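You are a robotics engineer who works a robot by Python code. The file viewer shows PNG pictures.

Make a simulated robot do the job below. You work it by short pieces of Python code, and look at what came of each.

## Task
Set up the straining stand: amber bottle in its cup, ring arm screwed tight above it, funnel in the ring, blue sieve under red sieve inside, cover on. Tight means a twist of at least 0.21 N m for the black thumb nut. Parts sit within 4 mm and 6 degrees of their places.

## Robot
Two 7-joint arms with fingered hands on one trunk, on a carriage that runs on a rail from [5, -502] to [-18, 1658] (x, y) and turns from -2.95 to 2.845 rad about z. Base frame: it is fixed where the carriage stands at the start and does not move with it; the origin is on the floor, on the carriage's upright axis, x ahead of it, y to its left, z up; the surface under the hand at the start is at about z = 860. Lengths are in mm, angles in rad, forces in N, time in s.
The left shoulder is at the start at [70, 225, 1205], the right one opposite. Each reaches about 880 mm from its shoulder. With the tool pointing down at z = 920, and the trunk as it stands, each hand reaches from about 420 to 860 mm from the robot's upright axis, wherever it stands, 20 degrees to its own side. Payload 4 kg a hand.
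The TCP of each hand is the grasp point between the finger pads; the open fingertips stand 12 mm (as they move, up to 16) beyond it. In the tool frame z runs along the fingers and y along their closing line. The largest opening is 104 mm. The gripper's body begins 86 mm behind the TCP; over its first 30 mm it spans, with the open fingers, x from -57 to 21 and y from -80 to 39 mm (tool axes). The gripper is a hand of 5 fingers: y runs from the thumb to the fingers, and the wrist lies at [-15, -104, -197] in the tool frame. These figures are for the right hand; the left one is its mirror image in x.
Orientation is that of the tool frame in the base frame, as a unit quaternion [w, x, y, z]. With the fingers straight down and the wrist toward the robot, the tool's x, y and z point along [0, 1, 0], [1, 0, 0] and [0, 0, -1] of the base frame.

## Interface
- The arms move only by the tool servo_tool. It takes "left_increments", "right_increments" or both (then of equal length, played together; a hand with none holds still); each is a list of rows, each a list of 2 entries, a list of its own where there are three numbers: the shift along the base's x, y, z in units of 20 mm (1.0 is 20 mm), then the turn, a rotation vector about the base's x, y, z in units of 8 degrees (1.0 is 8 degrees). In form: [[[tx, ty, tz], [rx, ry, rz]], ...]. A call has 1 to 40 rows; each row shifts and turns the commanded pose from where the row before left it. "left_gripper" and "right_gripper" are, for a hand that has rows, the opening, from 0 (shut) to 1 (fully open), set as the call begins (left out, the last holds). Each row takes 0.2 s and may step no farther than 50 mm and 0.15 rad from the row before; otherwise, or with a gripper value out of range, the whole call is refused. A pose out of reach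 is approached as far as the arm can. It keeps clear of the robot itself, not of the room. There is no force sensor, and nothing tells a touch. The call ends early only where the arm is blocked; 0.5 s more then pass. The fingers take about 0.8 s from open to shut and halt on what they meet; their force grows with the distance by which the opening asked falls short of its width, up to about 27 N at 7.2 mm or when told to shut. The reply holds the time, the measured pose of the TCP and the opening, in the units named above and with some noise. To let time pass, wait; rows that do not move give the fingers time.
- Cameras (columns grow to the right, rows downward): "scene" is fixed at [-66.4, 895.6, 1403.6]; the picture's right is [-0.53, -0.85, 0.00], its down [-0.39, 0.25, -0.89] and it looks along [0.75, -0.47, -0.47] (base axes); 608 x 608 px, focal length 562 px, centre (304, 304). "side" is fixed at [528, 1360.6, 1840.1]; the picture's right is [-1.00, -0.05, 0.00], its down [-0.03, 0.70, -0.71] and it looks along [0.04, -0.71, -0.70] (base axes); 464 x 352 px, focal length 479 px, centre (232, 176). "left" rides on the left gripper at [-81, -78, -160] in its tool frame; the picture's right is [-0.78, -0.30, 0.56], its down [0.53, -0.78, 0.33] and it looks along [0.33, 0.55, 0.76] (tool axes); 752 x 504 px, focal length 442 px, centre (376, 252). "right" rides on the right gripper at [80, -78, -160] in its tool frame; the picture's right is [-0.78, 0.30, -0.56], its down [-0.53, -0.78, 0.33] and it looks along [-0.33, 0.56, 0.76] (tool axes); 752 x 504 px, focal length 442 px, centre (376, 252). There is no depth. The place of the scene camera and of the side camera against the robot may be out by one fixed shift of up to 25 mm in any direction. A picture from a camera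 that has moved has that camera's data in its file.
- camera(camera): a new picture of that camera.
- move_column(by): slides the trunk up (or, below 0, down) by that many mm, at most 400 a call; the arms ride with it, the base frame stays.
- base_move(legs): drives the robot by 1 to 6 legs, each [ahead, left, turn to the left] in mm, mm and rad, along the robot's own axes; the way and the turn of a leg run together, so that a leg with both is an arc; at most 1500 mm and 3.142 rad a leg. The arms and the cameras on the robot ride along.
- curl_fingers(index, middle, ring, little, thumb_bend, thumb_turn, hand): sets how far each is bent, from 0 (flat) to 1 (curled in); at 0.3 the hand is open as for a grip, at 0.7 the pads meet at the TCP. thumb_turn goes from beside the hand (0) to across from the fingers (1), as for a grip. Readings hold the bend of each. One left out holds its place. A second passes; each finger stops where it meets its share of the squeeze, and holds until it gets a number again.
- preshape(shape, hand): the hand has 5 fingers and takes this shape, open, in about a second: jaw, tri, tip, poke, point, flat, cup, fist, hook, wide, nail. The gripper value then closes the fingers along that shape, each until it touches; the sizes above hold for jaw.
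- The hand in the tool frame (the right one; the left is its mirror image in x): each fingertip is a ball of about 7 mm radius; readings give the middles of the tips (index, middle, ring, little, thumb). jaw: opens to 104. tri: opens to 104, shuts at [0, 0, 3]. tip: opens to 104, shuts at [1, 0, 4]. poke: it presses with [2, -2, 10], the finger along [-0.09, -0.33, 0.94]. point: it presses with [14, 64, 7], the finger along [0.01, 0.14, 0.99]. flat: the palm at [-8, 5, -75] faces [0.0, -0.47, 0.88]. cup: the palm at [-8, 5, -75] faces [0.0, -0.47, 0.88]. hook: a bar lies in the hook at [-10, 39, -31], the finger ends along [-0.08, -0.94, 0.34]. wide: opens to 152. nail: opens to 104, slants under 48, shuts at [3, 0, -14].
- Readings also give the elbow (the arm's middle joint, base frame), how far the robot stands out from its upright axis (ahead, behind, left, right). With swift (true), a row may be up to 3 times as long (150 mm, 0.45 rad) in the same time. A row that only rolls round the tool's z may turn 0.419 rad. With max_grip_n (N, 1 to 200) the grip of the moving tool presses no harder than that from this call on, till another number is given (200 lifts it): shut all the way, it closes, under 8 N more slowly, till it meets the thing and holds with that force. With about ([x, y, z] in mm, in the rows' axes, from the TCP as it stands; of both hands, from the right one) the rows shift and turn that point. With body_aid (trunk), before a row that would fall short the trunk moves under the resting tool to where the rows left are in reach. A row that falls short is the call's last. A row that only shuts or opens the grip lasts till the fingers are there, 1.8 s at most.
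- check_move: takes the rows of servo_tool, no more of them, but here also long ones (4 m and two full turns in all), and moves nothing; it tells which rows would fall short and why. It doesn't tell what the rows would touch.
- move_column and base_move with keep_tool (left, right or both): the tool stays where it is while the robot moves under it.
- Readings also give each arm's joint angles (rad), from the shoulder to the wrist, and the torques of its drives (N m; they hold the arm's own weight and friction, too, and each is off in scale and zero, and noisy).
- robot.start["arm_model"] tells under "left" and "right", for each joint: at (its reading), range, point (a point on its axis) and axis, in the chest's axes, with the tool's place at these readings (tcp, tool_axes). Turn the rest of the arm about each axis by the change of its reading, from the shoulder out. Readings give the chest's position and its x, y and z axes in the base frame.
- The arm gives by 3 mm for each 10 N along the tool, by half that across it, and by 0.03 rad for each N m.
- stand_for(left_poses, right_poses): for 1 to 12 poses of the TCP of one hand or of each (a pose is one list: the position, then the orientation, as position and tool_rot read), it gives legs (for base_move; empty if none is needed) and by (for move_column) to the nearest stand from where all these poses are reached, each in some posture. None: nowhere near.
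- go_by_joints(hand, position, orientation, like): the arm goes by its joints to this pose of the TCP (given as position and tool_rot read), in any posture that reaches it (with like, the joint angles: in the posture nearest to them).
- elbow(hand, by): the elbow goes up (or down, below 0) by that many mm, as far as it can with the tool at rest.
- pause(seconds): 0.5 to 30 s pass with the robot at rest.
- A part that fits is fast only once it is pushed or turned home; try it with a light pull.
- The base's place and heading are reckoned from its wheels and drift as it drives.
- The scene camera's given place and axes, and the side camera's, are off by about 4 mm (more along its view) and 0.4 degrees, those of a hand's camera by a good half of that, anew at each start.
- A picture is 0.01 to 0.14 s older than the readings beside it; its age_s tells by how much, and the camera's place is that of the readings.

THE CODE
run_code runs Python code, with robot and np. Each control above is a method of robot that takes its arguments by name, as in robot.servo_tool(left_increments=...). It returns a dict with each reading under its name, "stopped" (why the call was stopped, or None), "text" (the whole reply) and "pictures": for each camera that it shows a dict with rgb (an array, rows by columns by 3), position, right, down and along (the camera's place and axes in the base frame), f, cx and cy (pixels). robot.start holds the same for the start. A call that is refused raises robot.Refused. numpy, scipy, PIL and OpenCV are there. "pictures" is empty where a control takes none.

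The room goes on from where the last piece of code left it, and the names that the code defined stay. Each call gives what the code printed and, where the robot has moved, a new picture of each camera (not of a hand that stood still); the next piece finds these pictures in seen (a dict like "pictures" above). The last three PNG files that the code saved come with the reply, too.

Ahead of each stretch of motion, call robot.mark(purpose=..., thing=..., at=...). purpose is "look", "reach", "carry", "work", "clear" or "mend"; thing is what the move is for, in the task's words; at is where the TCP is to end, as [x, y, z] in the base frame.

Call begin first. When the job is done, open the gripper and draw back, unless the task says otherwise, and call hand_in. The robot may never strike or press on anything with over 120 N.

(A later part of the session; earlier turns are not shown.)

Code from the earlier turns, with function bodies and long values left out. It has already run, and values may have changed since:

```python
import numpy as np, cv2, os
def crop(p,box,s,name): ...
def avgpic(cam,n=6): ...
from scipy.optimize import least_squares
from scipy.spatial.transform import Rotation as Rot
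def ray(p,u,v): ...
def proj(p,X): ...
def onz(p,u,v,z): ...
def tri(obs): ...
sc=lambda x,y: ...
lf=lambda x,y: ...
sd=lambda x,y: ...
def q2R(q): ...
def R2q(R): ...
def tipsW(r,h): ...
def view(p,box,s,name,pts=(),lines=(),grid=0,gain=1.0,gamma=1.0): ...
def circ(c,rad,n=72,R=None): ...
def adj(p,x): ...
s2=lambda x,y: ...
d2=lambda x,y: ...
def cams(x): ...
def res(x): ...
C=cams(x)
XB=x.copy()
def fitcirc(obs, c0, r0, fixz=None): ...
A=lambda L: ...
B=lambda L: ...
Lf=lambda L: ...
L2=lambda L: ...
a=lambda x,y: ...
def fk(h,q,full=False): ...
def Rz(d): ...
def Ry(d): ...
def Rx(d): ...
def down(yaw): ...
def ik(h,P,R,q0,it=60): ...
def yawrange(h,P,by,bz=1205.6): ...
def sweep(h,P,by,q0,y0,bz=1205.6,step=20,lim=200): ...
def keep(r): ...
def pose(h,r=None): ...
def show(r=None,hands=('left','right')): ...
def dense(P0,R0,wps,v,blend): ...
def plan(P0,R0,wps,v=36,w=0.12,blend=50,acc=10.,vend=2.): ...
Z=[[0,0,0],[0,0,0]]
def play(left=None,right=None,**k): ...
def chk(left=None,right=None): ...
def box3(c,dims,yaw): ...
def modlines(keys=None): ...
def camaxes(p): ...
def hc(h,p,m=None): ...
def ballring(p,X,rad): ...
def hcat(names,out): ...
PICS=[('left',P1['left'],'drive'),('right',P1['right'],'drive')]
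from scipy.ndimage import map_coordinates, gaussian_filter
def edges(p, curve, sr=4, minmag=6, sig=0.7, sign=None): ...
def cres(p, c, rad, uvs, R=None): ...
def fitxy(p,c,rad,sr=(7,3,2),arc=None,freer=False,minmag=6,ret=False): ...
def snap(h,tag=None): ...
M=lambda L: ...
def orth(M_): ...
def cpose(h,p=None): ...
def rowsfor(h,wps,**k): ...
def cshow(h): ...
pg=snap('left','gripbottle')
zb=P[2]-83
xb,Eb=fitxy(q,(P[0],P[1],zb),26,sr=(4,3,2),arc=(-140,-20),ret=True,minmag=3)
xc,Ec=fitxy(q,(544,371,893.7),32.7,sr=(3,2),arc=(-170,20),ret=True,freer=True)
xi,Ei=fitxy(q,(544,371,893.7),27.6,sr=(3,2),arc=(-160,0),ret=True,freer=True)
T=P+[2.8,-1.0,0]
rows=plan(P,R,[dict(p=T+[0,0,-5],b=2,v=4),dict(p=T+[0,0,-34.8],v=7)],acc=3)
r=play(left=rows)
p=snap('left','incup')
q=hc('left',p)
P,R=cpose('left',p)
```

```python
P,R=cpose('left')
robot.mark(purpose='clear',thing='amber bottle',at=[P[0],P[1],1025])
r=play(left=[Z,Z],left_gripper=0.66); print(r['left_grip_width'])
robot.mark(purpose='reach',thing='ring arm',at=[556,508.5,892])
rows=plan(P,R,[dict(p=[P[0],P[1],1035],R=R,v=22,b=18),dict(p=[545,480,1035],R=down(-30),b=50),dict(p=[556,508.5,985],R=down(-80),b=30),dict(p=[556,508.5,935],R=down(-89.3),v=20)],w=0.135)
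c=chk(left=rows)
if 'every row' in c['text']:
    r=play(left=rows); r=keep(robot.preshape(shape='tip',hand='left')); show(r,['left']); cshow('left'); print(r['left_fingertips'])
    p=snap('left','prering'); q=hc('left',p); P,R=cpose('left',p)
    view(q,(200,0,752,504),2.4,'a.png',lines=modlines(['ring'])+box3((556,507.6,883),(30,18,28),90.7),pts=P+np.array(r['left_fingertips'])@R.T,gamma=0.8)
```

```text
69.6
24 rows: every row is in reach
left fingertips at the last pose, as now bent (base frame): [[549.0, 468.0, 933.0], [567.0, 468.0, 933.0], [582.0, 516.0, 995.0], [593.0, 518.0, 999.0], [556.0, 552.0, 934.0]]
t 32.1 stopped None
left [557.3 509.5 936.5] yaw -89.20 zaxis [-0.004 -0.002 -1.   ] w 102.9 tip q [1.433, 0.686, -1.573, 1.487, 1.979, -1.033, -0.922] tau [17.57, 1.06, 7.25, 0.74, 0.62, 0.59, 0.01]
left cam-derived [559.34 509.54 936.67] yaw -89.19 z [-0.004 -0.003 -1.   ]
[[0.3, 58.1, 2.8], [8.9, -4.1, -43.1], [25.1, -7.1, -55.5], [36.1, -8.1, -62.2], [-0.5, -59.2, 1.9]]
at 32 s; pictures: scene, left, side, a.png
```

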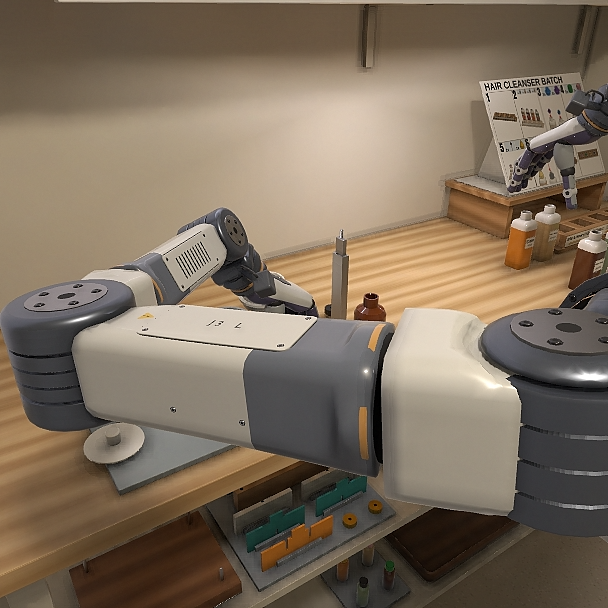

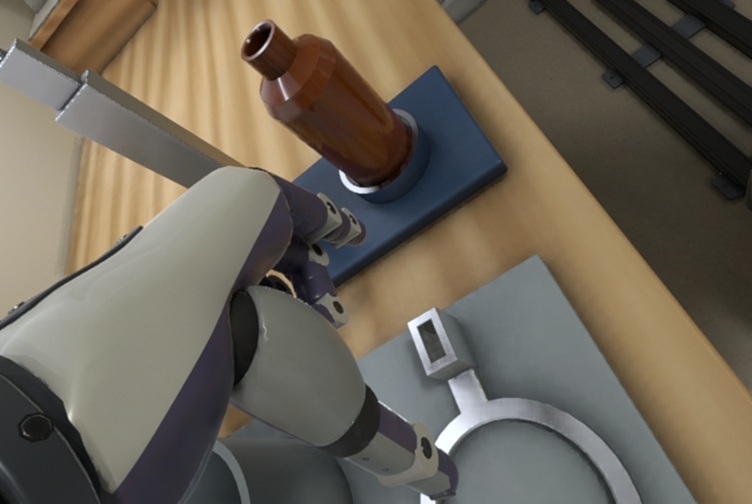

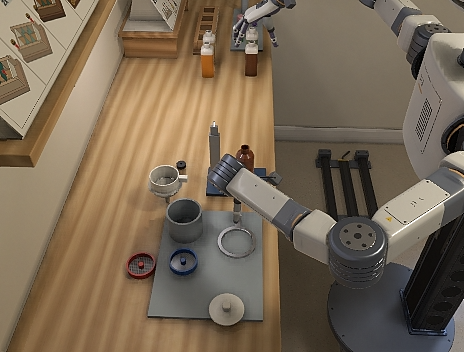

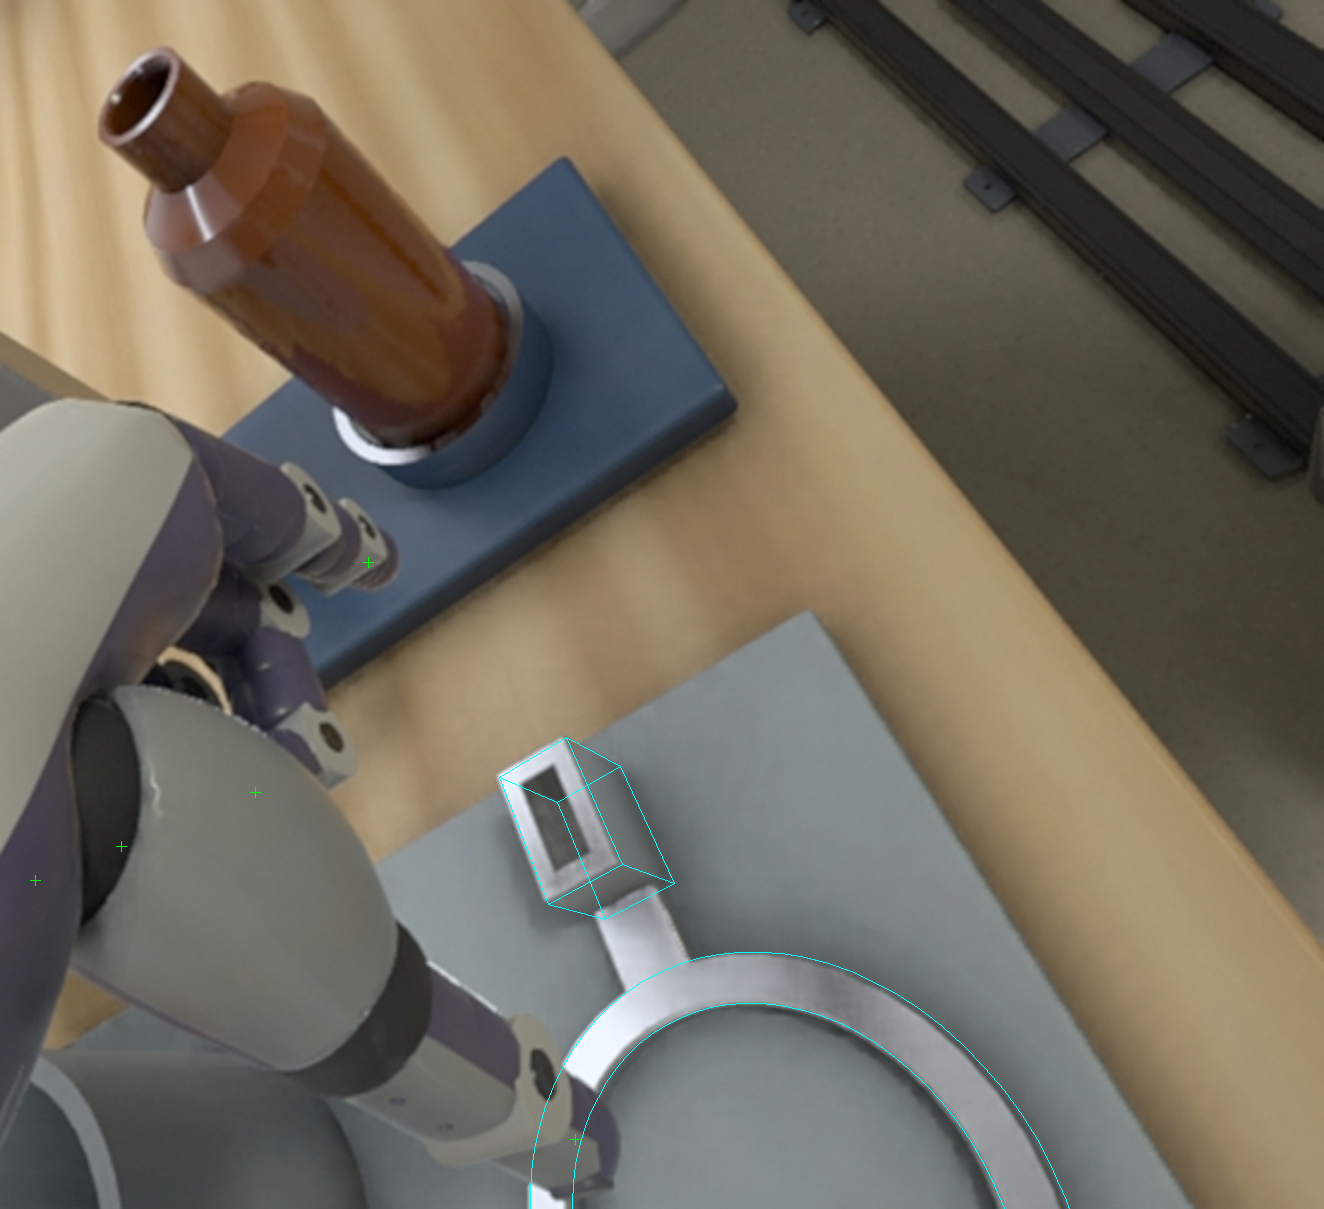

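```python
def intool(q,P,R,u,v,axis,val):
    o,d=ray(q,u,v); o=R.T@(o-P); d=R.T@d; return o+d*(val-o[axis])/d[axis]
print('middle DIP',intool(q,P,R,200+331/2.4,737/2.4,0,1).round(1),'PIP',intool(q,P,R,200+281/2.4,600/2.4,0,1).round(1))
print('thumb IP',intool(q,P,R,200+542/2.4,1072/2.4,0,-10).round(1))
xo=fitxy(q,(555,589,877),49.6,sr=(3,2),arc=(-200,-60),freer=False); xi=fitxy(q,(555,589,877),40,sr=(3,2),arc=(-200,-60)); print(xo,xi)
view(q,(395,295,505,430),9,'a.png',grid=10)
N=lambda L:[(200+x/2.4,y/2.4) for x,y in L]
cs=np.array([onz(q,*uv,897) for uv in N([(497,775),(563,737),(622,866),(546,903)])]); print(cs,cs.mean(0))
bc=cs.mean(0)
robot.mark(purpose='reach',thing='ring arm',at=[bc[0],bc[1],892])
rows=plan(P,R,[dict(p=[bc[0]+0.3,bc[1],912],R=down(-89.3),b=10),dict(p=[bc[0]+0.3,bc[1],892],R=down(-89.3),v=7)],v=10,acc=4)
r=play(left=rows,left_gripper=0.45); show(r,['left']); cshow('left'); print(r['left_fingertips'])
p=snap('left','atring'); q=hc('left',p); P,R=cpose('left',p)
view(q,(280,220,560,480),4.5,'b.png',lines=box3(P+[0,0,-9],(30,18,28),90.7),pts=P+np.array(r['left_fingertips'])@R.T,gamma=0.8)
```

```text
middle DIP [  1.    4.7 -30.6] PIP [  1.   32.2 -33.7]
thumb IP [-10.  -52.8 -20.6]
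(array([556.22, 589.32,  49.6 ]), 24, np.float64(0.2)) (array([555.6 , 589.08,  40.  ]), 26, np.float64(0.2))
[[565.568 491.917 897.   ]
 [547.929 491.989 897.   ]
 [546.967 522.731 897.   ]
 [565.217 522.278 897.   ]] [556.42  507.229 897.   ]
t 33.9 stopped None
left [554.7 506.8 891.4] yaw -89.20 zaxis [-0.     0.002 -1.   ] w 46.2 tip q [1.354, 0.668, -1.585, 1.473, 1.929, -0.97, -0.944] tau [16.93, 0.76, 7.09, 1.27, 0.51, 0.62, 0.05]
left cam-derived [553.29 505.58 890.79] yaw -89.20 z [ 0.     0.003 -1.   ]
[[-0.1, 29.6, 4.0], [8.7, -4.1, -47.1], [25.1, -7.1, -55.5], [36.1, -8.1, -62.2], [-0.1, -30.4, 3.3]]
at 34 s; pictures: scene, left, side, a.png, b.png
```

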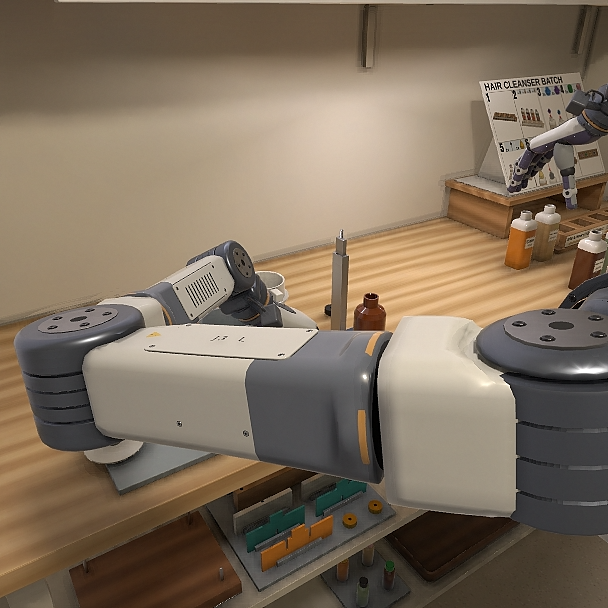

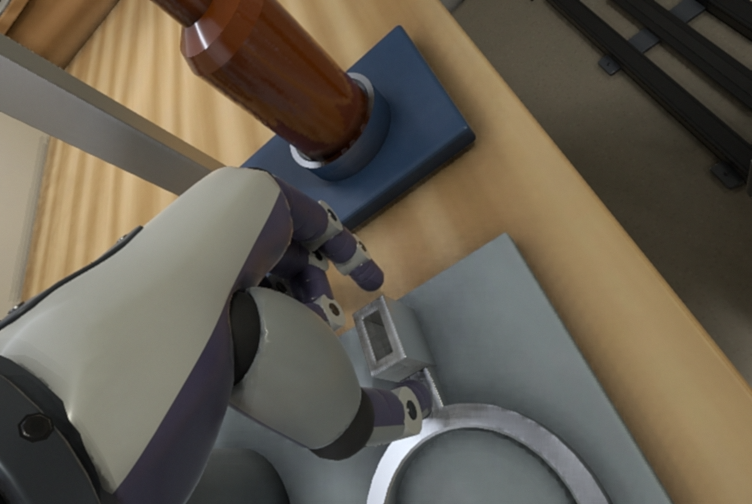

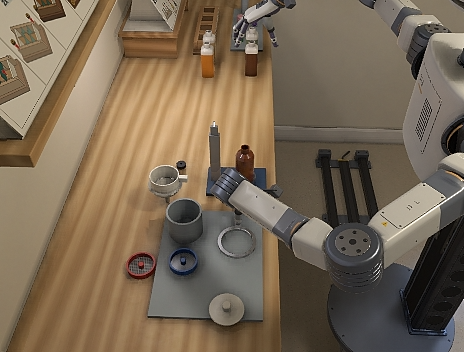

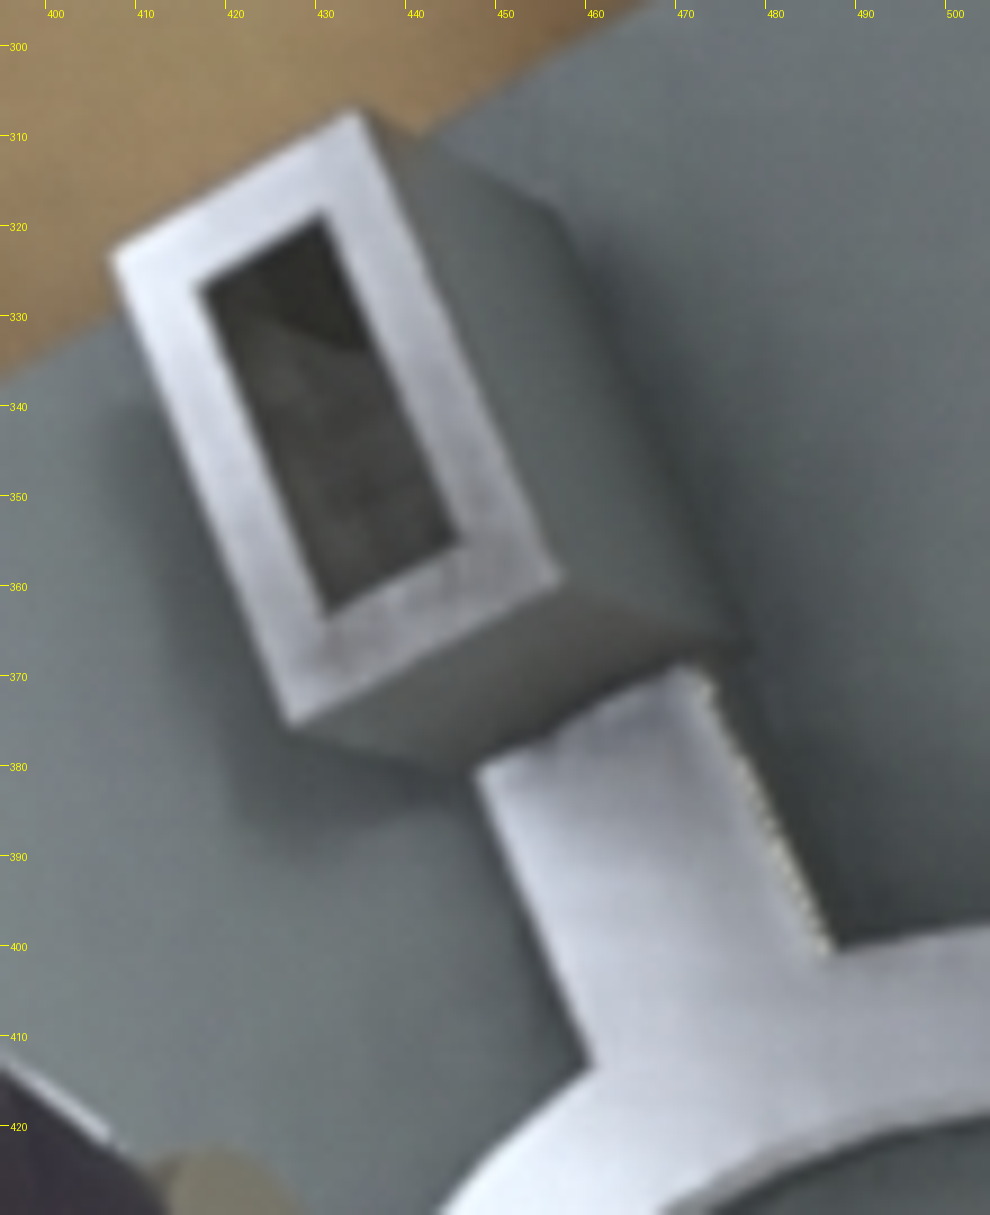

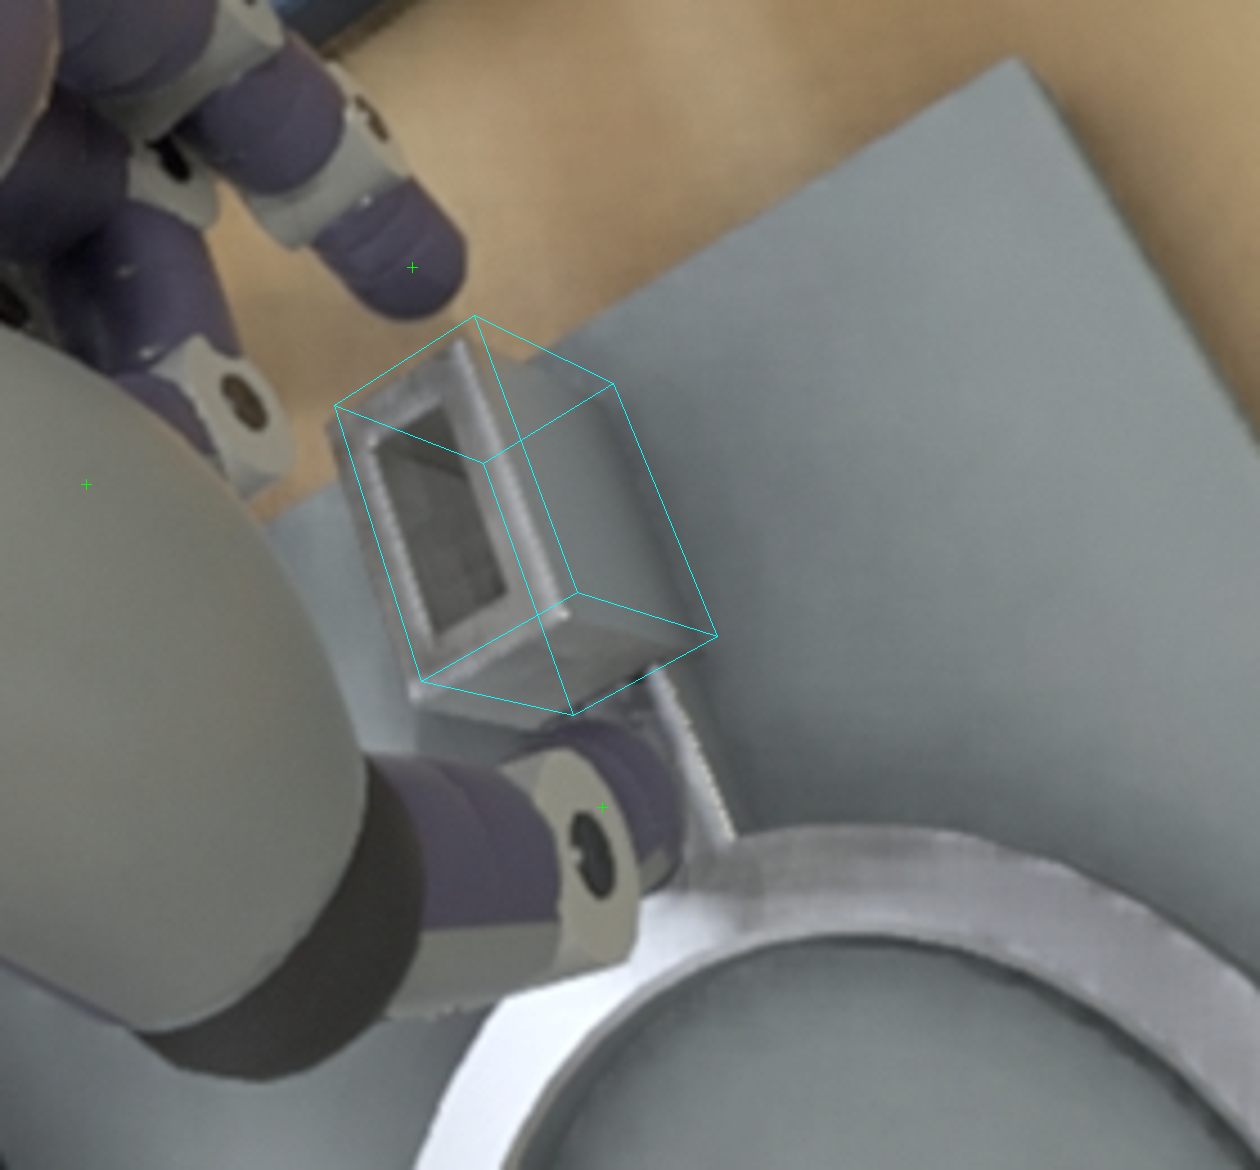

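```python
pr=[x[1] for x in PICS if x[2]=='prering'][0]; qr_=hc('left',pr)
K=lambda L:[(395+x/9,295+y/9) for x,y in L]
o=np.array([onz(qr_,*uv,897) for uv in K([(107,258),(358,107),(567,578),(289,730)])]); s_=np.array([onz(qr_,*uv,897) for uv in K([(195,289),(327,210),(463,543),(325,622)])])
br=np.array([onz(qr_,*uv,877) for uv in K([(474,770),(592,1070),(700,665),(835,950)])])
print(o,s_,br,o.mean(0),s_.mean(0),sep='\n')
def rect(c,a,b,n=8):
    cs=np.array([(-a,-b,0),(a,-b,0),(a,b,0),(-a,b,0),(-a,-b,0)],float)/2+c
    return [seg(cs[i],cs[i+1],n) for i in range(4)]
def seg(a,b,n=8,trim=0.1):
    t=np.linspace(trim,1-trim,n+1)[:,None]; return np.array(a,float)*(1-t)+np.array(b,float)*t
def arc(c,rad,a0,a1,st=4):
    t=np.radians(np.arange(a0,a1+.1,st)); return np.array(c,float)+rad*np.stack([np.cos(t),np.sin(t),0*t],1)
def edgepairs(p,curve,sr,minmag,sig=0.6,mask=None):
    key='_g%.1f'%sig
    if key not in p: p[key]=gaussian_filter(p['rgb'].astype(float),(sig,sig,0))
    img=p[key]; mid=(curve[1:]+curve[:-1])/2; uv=proj(p,curve); um=proj(p,mid); H,W=img.shape[:2]; ts=np.arange(-sr,sr+.01,0.2); out=[]
    for i in range(len(mid)):
        m=um[i]; t=uv[i+1]-uv[i]; t/=np.linalg.norm(t)+1e-9; n=np.array([t[1],-t[0]])
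        if not(sr+2<m[0]<W-sr-2 and sr+2<m[1]<H-sr-2): continue
        if mask is not None and mask[int(m[1]),int(m[0])]: continue
        Q=m+ts[:,None]*n
        prof=np.mean([np.stack([map_coordinates(img[...,c],[(Q+t*o)[:,1]-.5,(Q+t*o)[:,0]-.5],order=1) for c in range(3)],1) for o in(-1,0,1)],0)
        mag=np.linalg.norm(np.gradient(gaussian_filter(prof,(2,0)),0.2,axis=0),axis=1); j=(mag*(1-0.3*(ts/sr)**2)).argmax()
        if mag[j]>minmag and 0<j<len(ts)-1: out.append((i,Q[j],n))
    return out
def polymask(polys):
    m=np.zeros((504,752),np.uint8)
    for P_ in polys: cv2.fillPoly(m,[np.array(P_,np.int32)],1)
    return m
def fitrigid(views,T0,R0,sig=(5,5,5,.05,.05,.05),srs=(5,3,2,1.6),minmag=4,pts=()):
    # views: list of (pic,curves,mask); pts: list of (pic,Xmodel,uv)
    x=np.zeros(6); sig=np.array(sig,float)
    tf=lambda x,X:np.array(T0)+x[:3]+X@(Rot.from_rotvec(x[3:]).as_matrix()@R0).T
    for sr in srs:
        dat=[]
        for p,curves,mask in views:
            Xs=[];U=[];Nn=[]
            for cv in curves:
                mid=(cv[1:]+cv[:-1])/2
                for i,uv,n in edgepairs(p,tf(x,cv),sr,minmag,mask=mask): Xs.append(mid[i]);U.append(uv);Nn.append(n)
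            if Xs: dat.append((p,np.array(Xs),np.array(U),np.array(Nn)))
        f=lambda y:np.concatenate([((proj(p,tf(y,X))-U)*Nn).sum(1) for p,X,U,Nn in dat]+[(proj(p,tf(y,np.array(X,float)))-uv)*1.5 for p,X,uv in pts]+[y/sig*0.5])
        s=least_squares(f,x,loss='soft_l1',f_scale=0.4,x_scale=[1,1,1,.01,.01,.01]); x=s.x
    cov=np.linalg.inv(s.jac.T@s.jac)*0.25
    return np.array(T0)+x[:3],Rot.from_rotvec(x[3:]).as_matrix()@R0,dict(n=len(s.fun)-6,med=np.median(np.abs(s.fun[:-6])).round(2),sd=np.sqrt(np.diag(cov)).round(4))
def ang(R): return np.degrees(Rot.from_matrix(R).as_euler('xyz')).round(2)
# ring arm model: origin at the slot's middle on the block's bottom, ring toward -x
def ringcurves(rc=82.0):
    return [arc((-rc,0,8),49.6,14,346),arc((-rc,0,8),40,0,360)]+rect((0,0,28),30.4,18.2)+rect((0,0,28),21.4,8.6,5)
RC=ringcurves()
def tfl(T,R,curves): return [np.array(T)+np.array(c)@R.T for c in curves]
mk=polymask([[(0,300),(200,160),(290,170),(375,235),(350,330),(385,390),(470,460),(470,504),(0,504)]])
T,Rr,info=fitrigid([(qr_,RC,mk)],(556.3,507.3,869),Rz(-89.3),sig=(5,5,.01,.0001,.0001,.05)); print(T,ang(Rr),info)
view(qr_,(380,290,660,504),4.5,'a.png',lines=tfl(T,Rr,RC),gamma=0.8)
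mk2=polymask([[(0,300),(200,160),(290,170),(390,265),(380,293),(345,300),(352,360),(365,385),(420,378),(437,400),(430,425),(400,445),(300,470),(0,504)]])
T2,R2,info=fitrigid([(q,RC,mk2)],P+[0.6,2,-22],Rz(-89.3),sig=(5,5,5,.003,.003,.01)); print(T2,ang(R2),info,'in tool',R.T@(T2-P))
view(q,(330,280,620,504),4.5,'b.png',lines=tfl(T2,R2,RC),gamma=0.8)
```

```text
[[565.824 492.237 897.   ]
 [547.791 491.95  897.   ]
 [547.193 521.781 897.   ]
 [565.387 522.127 897.   ]]
[[561.285 496.732 897.   ]
 [551.918 496.544 897.   ]
 [551.899 517.448 897.   ]
 [561.116 517.735 897.   ]]
[[563.829 522.69  877.   ]
 [563.862 540.462 877.   ]
 [548.634 523.17  877.   ]
 [548.064 540.198 877.   ]]
[556.549 507.024 897.   ]
[556.554 507.115 897.   ]
[556.579 507.074 868.999] [ -0.    0.  -89.6] {'n': 108, 'med': np.float64(0.41), 'sd': array([0.079, 0.056, 0.01 , 0.   , 0.   , 0.001])}
[555.386 507.155 867.586] [  0.1    0.18 -89.47] {'n': 111, 'med': np.float64(0.43), 'sd': array([0.209, 0.138, 0.3  , 0.005, 0.004, 0.002])} in tool [ 2.114 -1.485 23.211]
at 34 s; pictures: a.png, b.png
```

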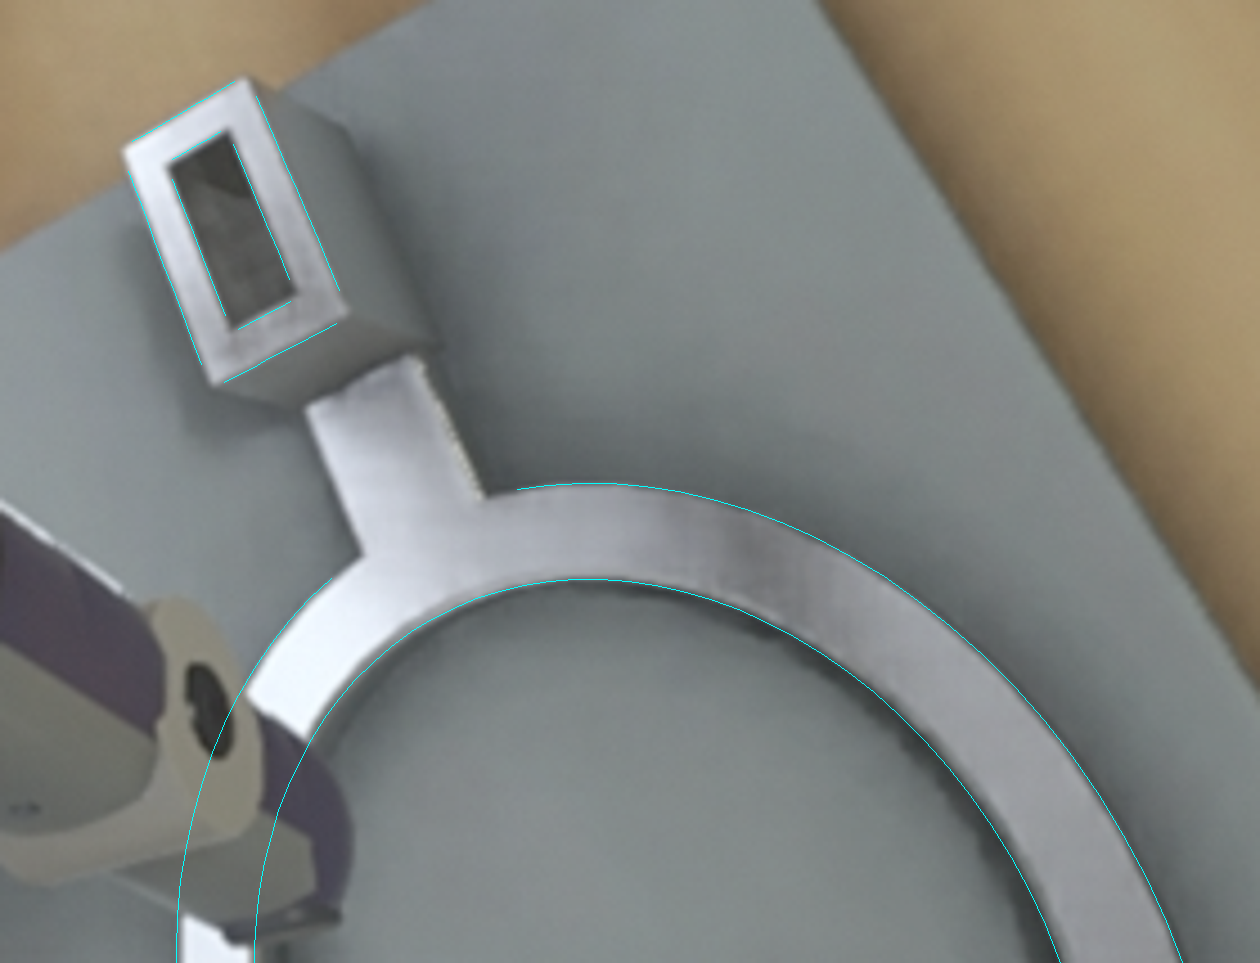

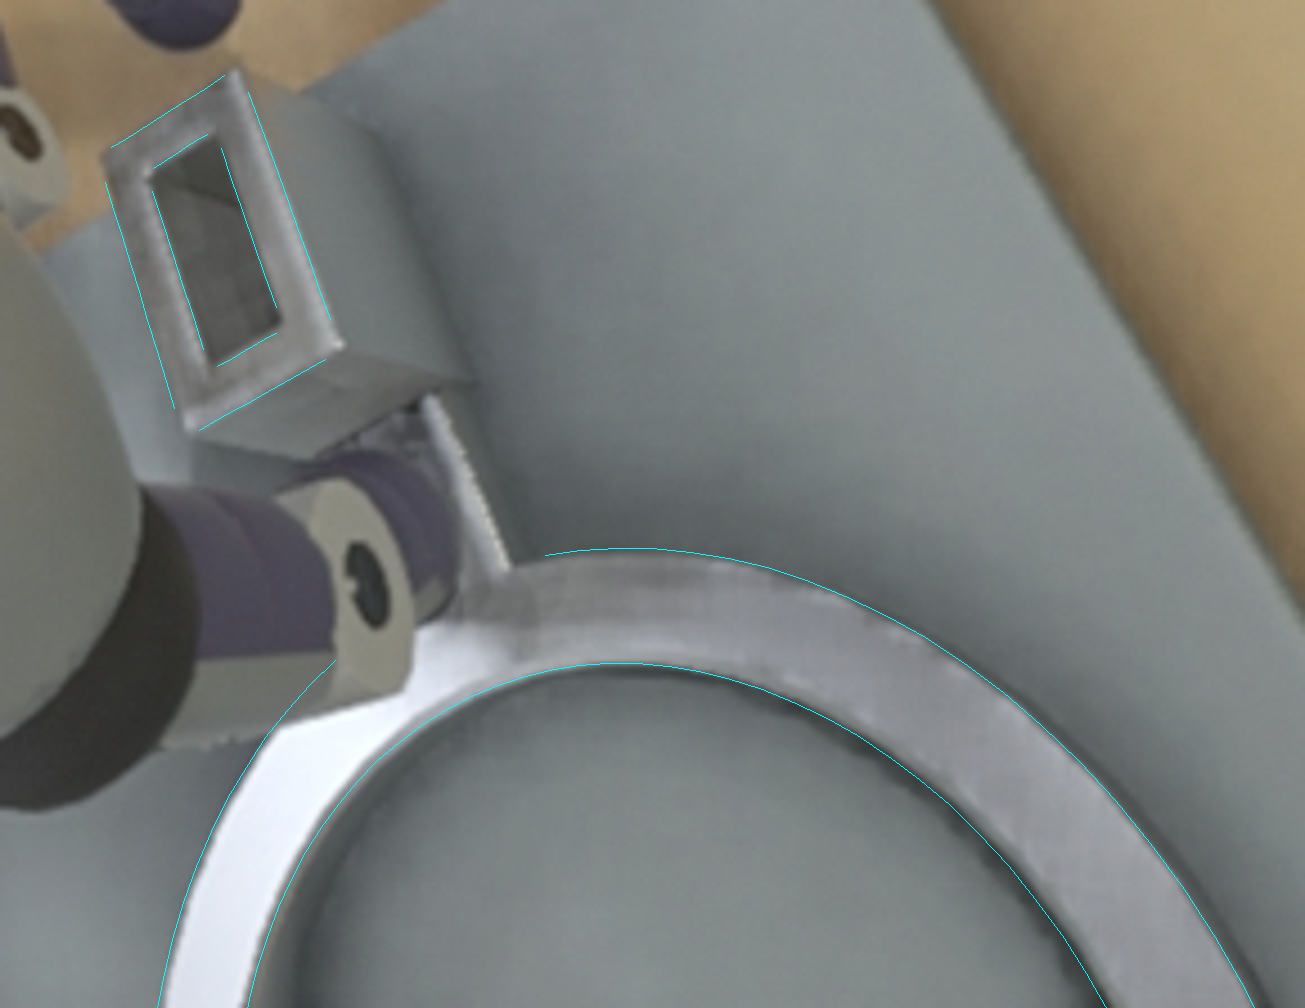

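```python
r=play(left=[Z],left_gripper=0.0,max_grip_n=200); show(r,['left']); print(r['left_fingertips'])
p=snap('left','gripring'); q=hc('left',p); P,R=cpose('left',p)
T2,R2,info=fitrigid([(q,RC,mk2)],P+[0.6,1,-22],Rz(-89.3),sig=(5,5,5,.02,.02,.02)); print(T2,ang(R2),info,'in tool',R.T@(T2-P))
view(q,(330,280,620,504),4.5,'b.png',lines=tfl(T2,R2,RC),gamma=0.8)
rows=plan(P,R,[dict(p=P+[0,0,100],R=R,v=20,b=50),dict(p=[590,455,1135],R=down(-25),b=50),dict(p=[625,372,1135],R=down(1.4),b=10),dict(p=[625,371.5,1122],R=down(1.4),v=8)],v=28,w=0.11,acc=6)
c=chk(left=rows)
```

```text
t 35.6 stopped None
left [554.6 506.7 891.3] yaw -89.20 zaxis [ 0.  0. -1.] w 22.3 tip q [1.353, 0.668, -1.585, 1.471, 1.929, -0.969, -0.946] tau [16.77, 1.4, 7.29, 0.9, 0.62, 0.61, -0.07]
[[-0.5, 17.1, 4.0], [7.5, -1.8, -52.0], [24.5, -6.7, -60.2], [35.7, -7.4, -66.3], [0.0, -21.4, 2.0]]
[554.995 507.395 868.262] [  0.5    1.54 -90.07] {'n': 111, 'med': np.float64(0.36), 'sd': array([0.25 , 0.148, 0.305, 0.007, 0.005, 0.003])} in tool [ 1.81  -1.817 22.421]
25 rows: every row is in reach
left fingertips at the last pose, as now bent (base frame): [[643.0, 372.0, 1120.0], [623.0, 381.0, 1176.0], [619.0, 398.0, 1184.0], [618.0, 409.0, 1190.0], [604.0, 372.0, 1122.0]]
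at 36 s; pictures: scene, left, side, b.png
```

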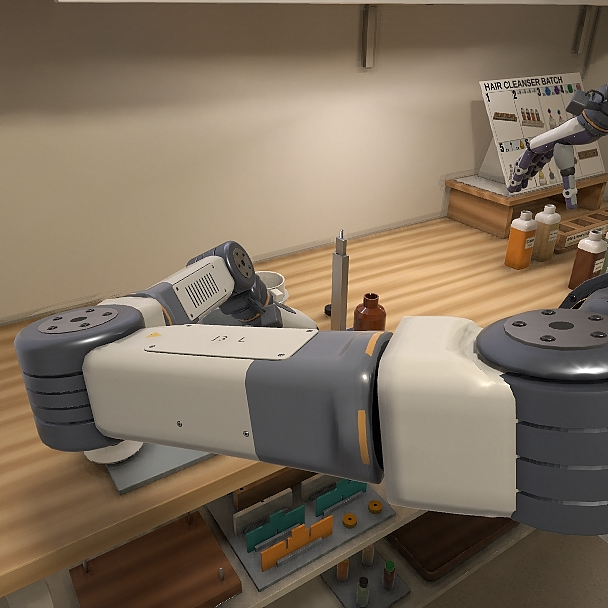

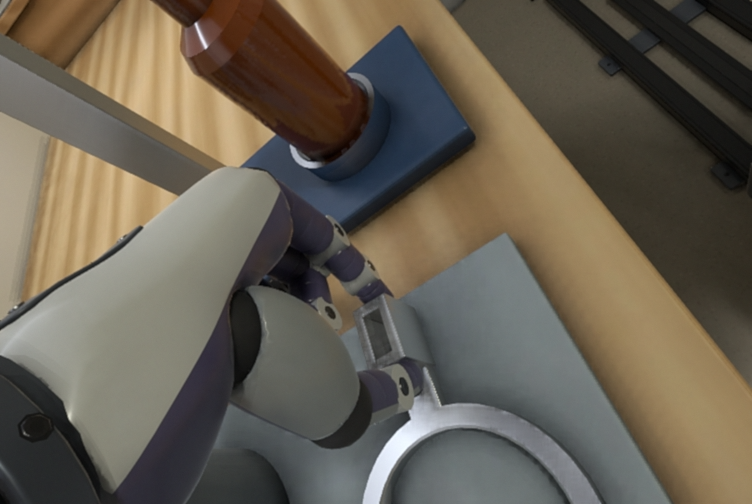

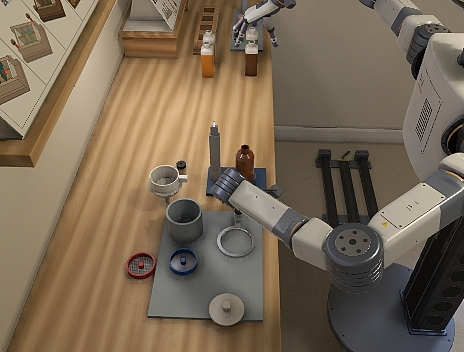

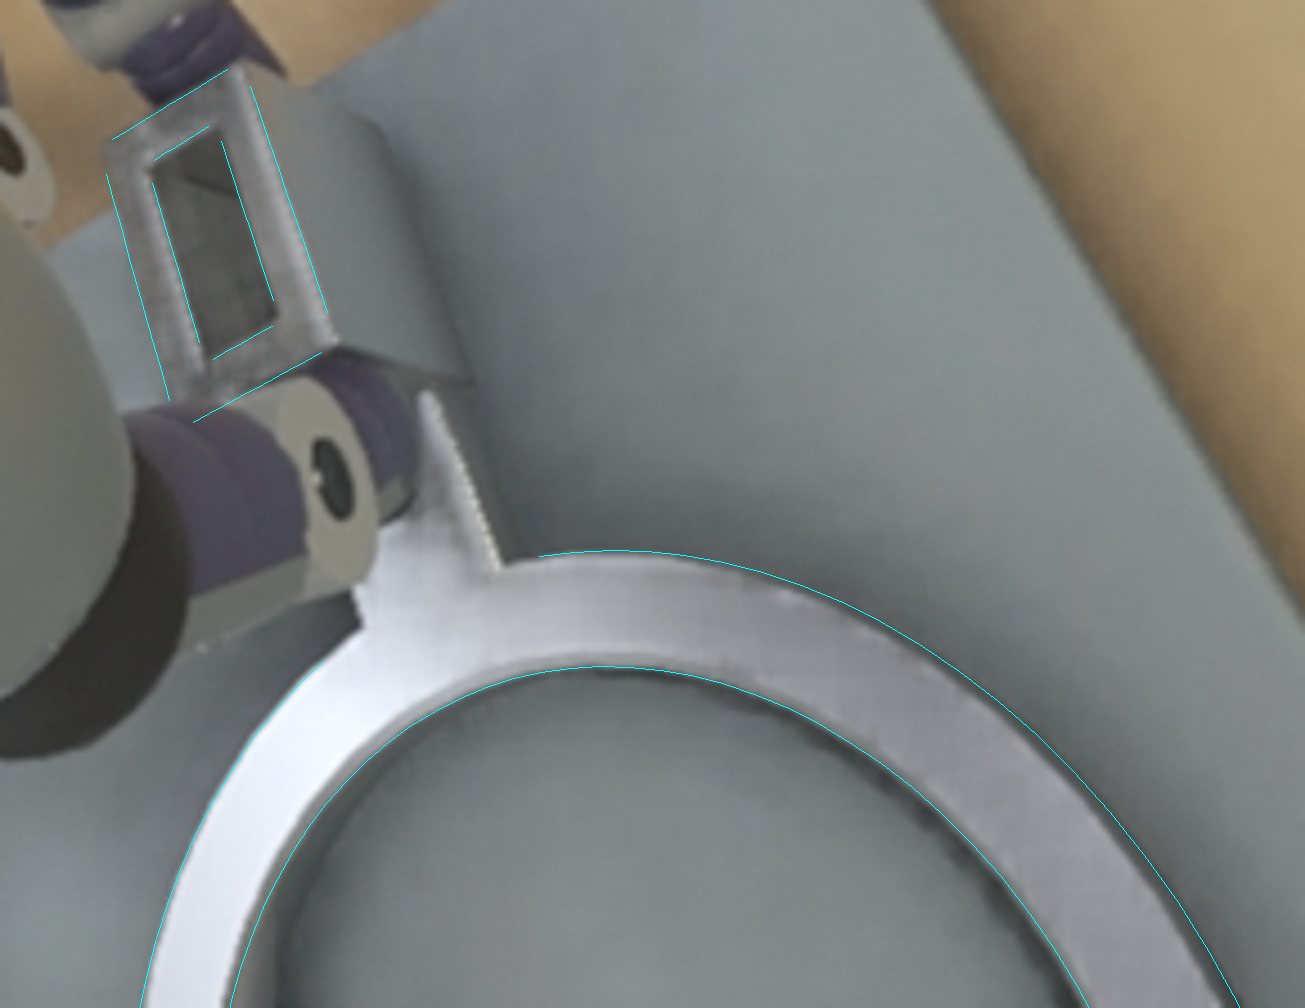

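```python
robot.mark(purpose='carry',thing='ring arm',at=[625,371.5,1065])
rows=plan(P,R,[dict(p=P+[0,0,70],R=R)],v=18,acc=6)
r=play(left=rows); show(r,['left']); print(r['left_fingertips'])
p=snap('left','liftring'); q=hc('left',p); P,R=cpose('left',p)
mk3=polymask([[(0,300),(200,160),(290,170),(394,265),(396,296),(378,292),(345,312),(352,362),(365,368),(405,356),(425,372),(422,395),(408,412),(410,420),(400,428),(300,470),(0,504)]])
RC=[arc((-82,0,8),49.6,14,346),arc((-82,0,8),40,0,360)]+rect((0,0,28),30,18)+rect((0,0,28),21,9.2,5)
T2,R2,info=fitrigid([(q,RC,mk3)],P+R@[1.8,-1.8,22.4],Rz(-89.8),sig=(5,5,5,.05,.05,.05),srs=(8,5,3,2)); print(T2,ang(R2),info,'in tool',R.T@(T2-P))
view(q,(330,280,620,504),4.5,'b.png',lines=tfl(T2,R2,RC),gamma=0.8)
```

```text
t 37.4 stopped None
left [555.6 505.8 960.8] yaw -89.20 zaxis [ 0.  0. -1.] w 21.7 tip q [1.456, 0.689, -1.541, 1.518, 1.96, -1.065, -0.867] tau [17.8, 0.19, 7.5, 0.55, 0.67, 0.54, 0.05]
[[0.3, 17.7, 3.9], [7.5, -1.8, -57.7], [25.2, -4.8, -65.6], [36.4, -5.0, -68.8], [0.3, -21.8, 3.3]]
[558.781 504.016 936.227] [ -0.12  -2.13 -90.14] {'n': 102, 'med': np.float64(0.31), 'sd': array([0.275, 0.141, 0.346, 0.008, 0.006, 0.003])} in tool [ 2.617  1.094 24.807]
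at 37 s; pictures: scene, left, side, b.png
```

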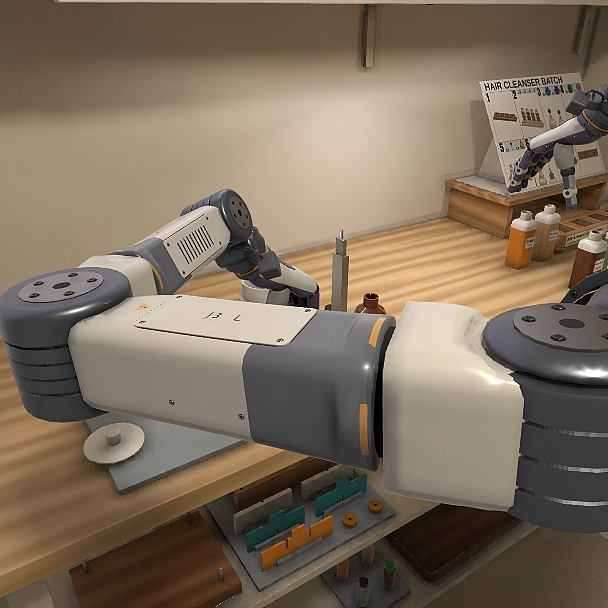

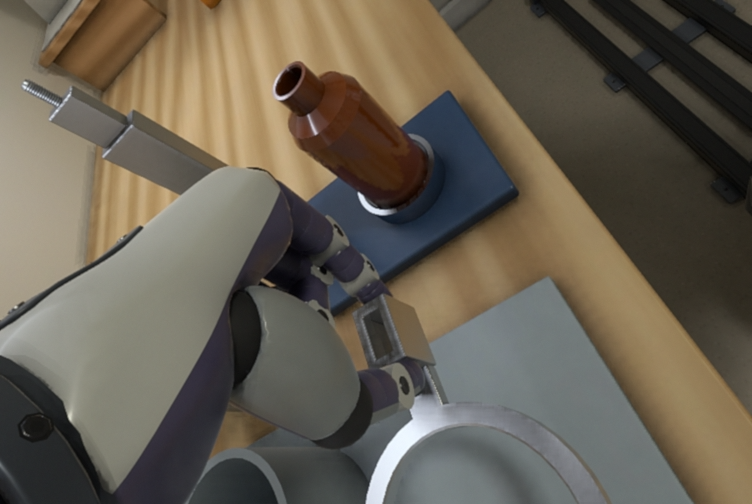

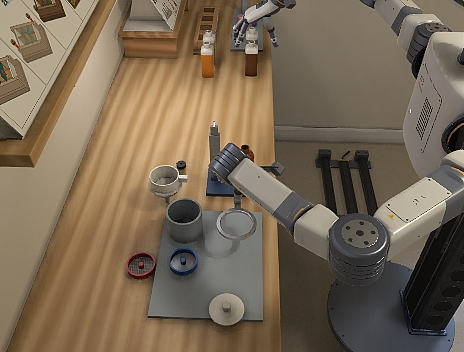

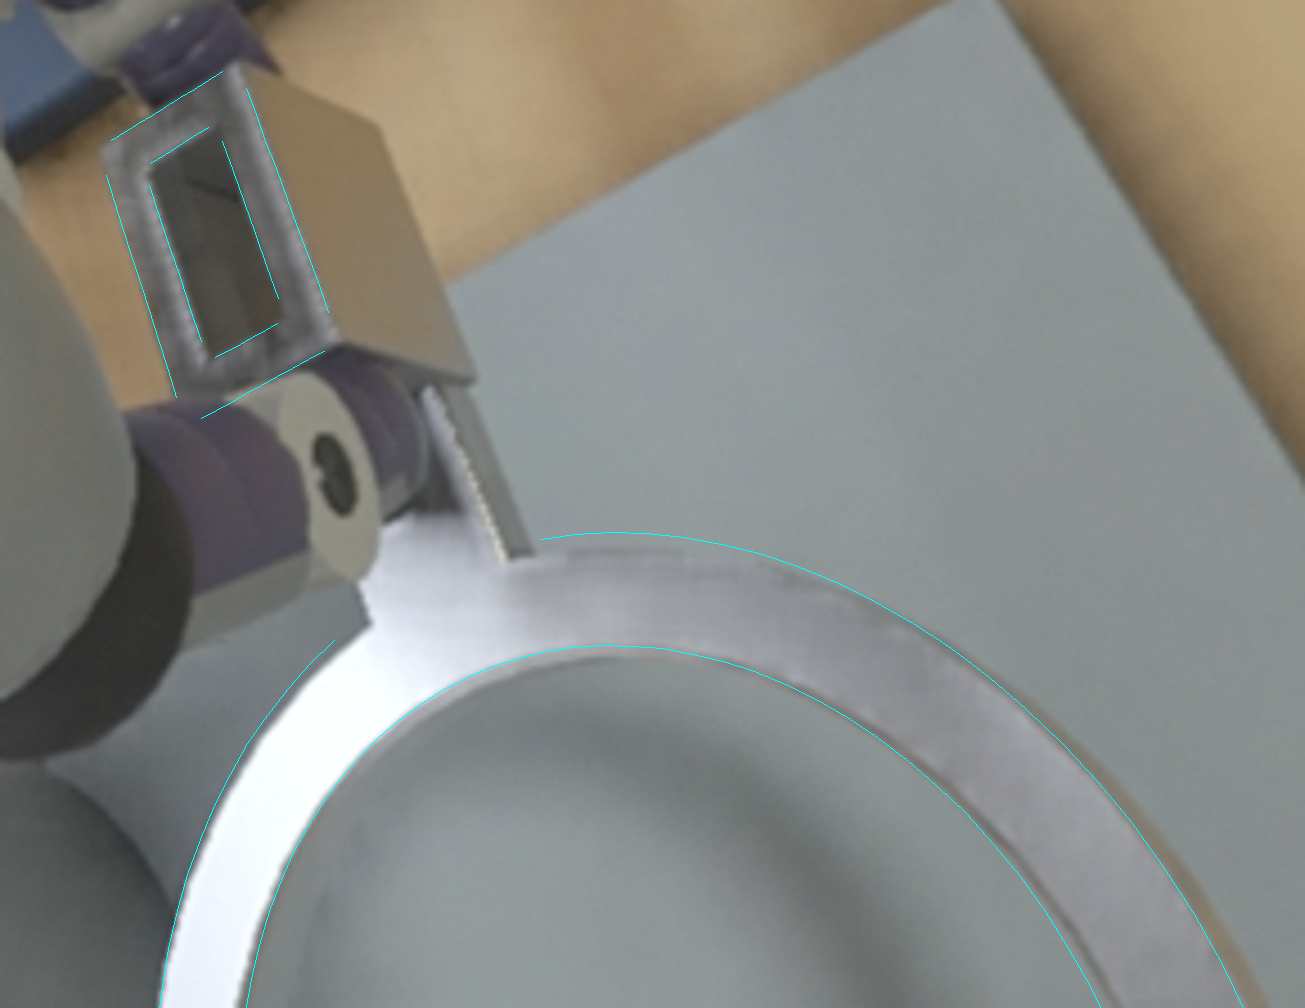

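```python
def sil(cam,c,rad,z0,z1,inner=False,a0=0,a1=360,st=4,both=False):
    # outline arcs of a cylinder wall (model frame), cam in the model frame
    out=[];cur=[];last=None
    for a_ in np.arange(a0,a1+.1,st):
        n=np.array([np.cos(np.radians(a_)),np.sin(np.radians(a_)),0]); X=np.array([c[0],c[1],0.])+rad*n
        d=(cam-X)[:2]; vis=(n[:2]@d)*(-1 if inner else 1)>0
        if last is not None and vis!=last:
            if len(cur)>1: out.append(np.array(cur))
            cur=[]
        cur.append(X+[0,0,z0 if vis else z1]); last=vis
    if len(cur)>1: out.append(np.array(cur))
    return out
def ringsil(q,T,R,ro=49.6,ri=40,rc=82):
    cam=R.T@(np.array(q['position'])-T)
    return sil(cam,(-rc,0),ro,0,8,False,16,344)+sil(cam,(-rc,0),ri,0,8,True)
BLK=[seg((15,-9,28),(15,9,28)),seg((15,9,28),(-10,9,28)),seg((15,-9,28),(15,-9,0)),seg((15,-9,0),(-15,-9,0)),seg((-15,-9,0),(-15,-9,28)),seg((15,-9,28),(-15,-9,28))]
W=lambda x,y:np.array([330+x/4.5,280+y/4.5])
pts=[(q,(15,-9,28),W(237,62)),(q,(15,9,28),W(100,147)),(q,(-15,-9,28),W(339,344)),(q,(15,-9,0),W(380,126)),(q,(-15,-9,0),W(475,383)),(q,(-33,-7.7,8),W(507,560)),(q,(-33,7.7,8),W(373,625))]
T3,R3,info=fitrigid([],T2,R2,srs=(1,),pts=pts,sig=(2,2,1,.05,.05,.05)); print(T3,ang(R3),info,R.T@(T3-P))
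cv=ringsil(q,T3,R3)+BLK
T3,R3,info=fitrigid([(q,cv,mk3)],T3,R3,srs=(3,2,1.6),pts=pts,minmag=2.5); print(T3,ang(R3),info,R.T@(T3-P))
view(q,(330,280,620,504),4.5,'b.png',lines=tfl(T3,R3,cv),gamma=0.8)
# the same fit on the picture in which it still lay on the tray
pa=[x[1] for x in PICS if x[2]=='atring'][0]; qa=hc('left',pa); Pa,Ra=cpose('left',pa)
Ta,Rra,info=fitrigid([(qa,ringsil(qa,Pa+Ra@[2,-1.5,23],Rz(-89.5))+BLK,mk2)],Pa+Ra@[2,-1.5,23],Rz(-89.5),srs=(3,2,1.6),minmag=2.5); print(Ta,ang(Rra),info,Ra.T@(Ta-Pa))
view(qa,(330,280,620,504),4.5,'a.png',lines=tfl(Ta,Rra,cv),gamma=0.8)
view(C['side'],(205,175,270,260),12,'c.png')
view(adj(seen['side'],np.r_[XB[9:12]+XB[:3],XB[12:15]]),(205,175,270,260),12,'c.png',lines=tfl(T3,R3,RC))
```

```text
[557.452 505.991 938.343] [ -0.64  -0.57 -89.74] {'n': 14, 'med': np.float64(0.32), 'sd': array([0.305, 0.259, 0.547, 0.006, 0.008, 0.006])} [ 1.317 -0.903 22.693]
[557.681 505.585 938.172] [ -0.3   -1.12 -90.01] {'n': 120, 'med': np.float64(0.37), 'sd': array([0.133, 0.125, 0.283, 0.006, 0.003, 0.002])} [ 1.541 -0.494 22.863]
[554.777 506.653 868.125] [ -0.43  -1.89 -90.01] {'n': 103, 'med': np.float64(0.42), 'sd': array([0.159, 0.147, 0.361, 0.01 , 0.004, 0.003])} [ 1.498 -0.993 22.67 ]
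at 37 s; pictures: b.png, a.png, c.png
```

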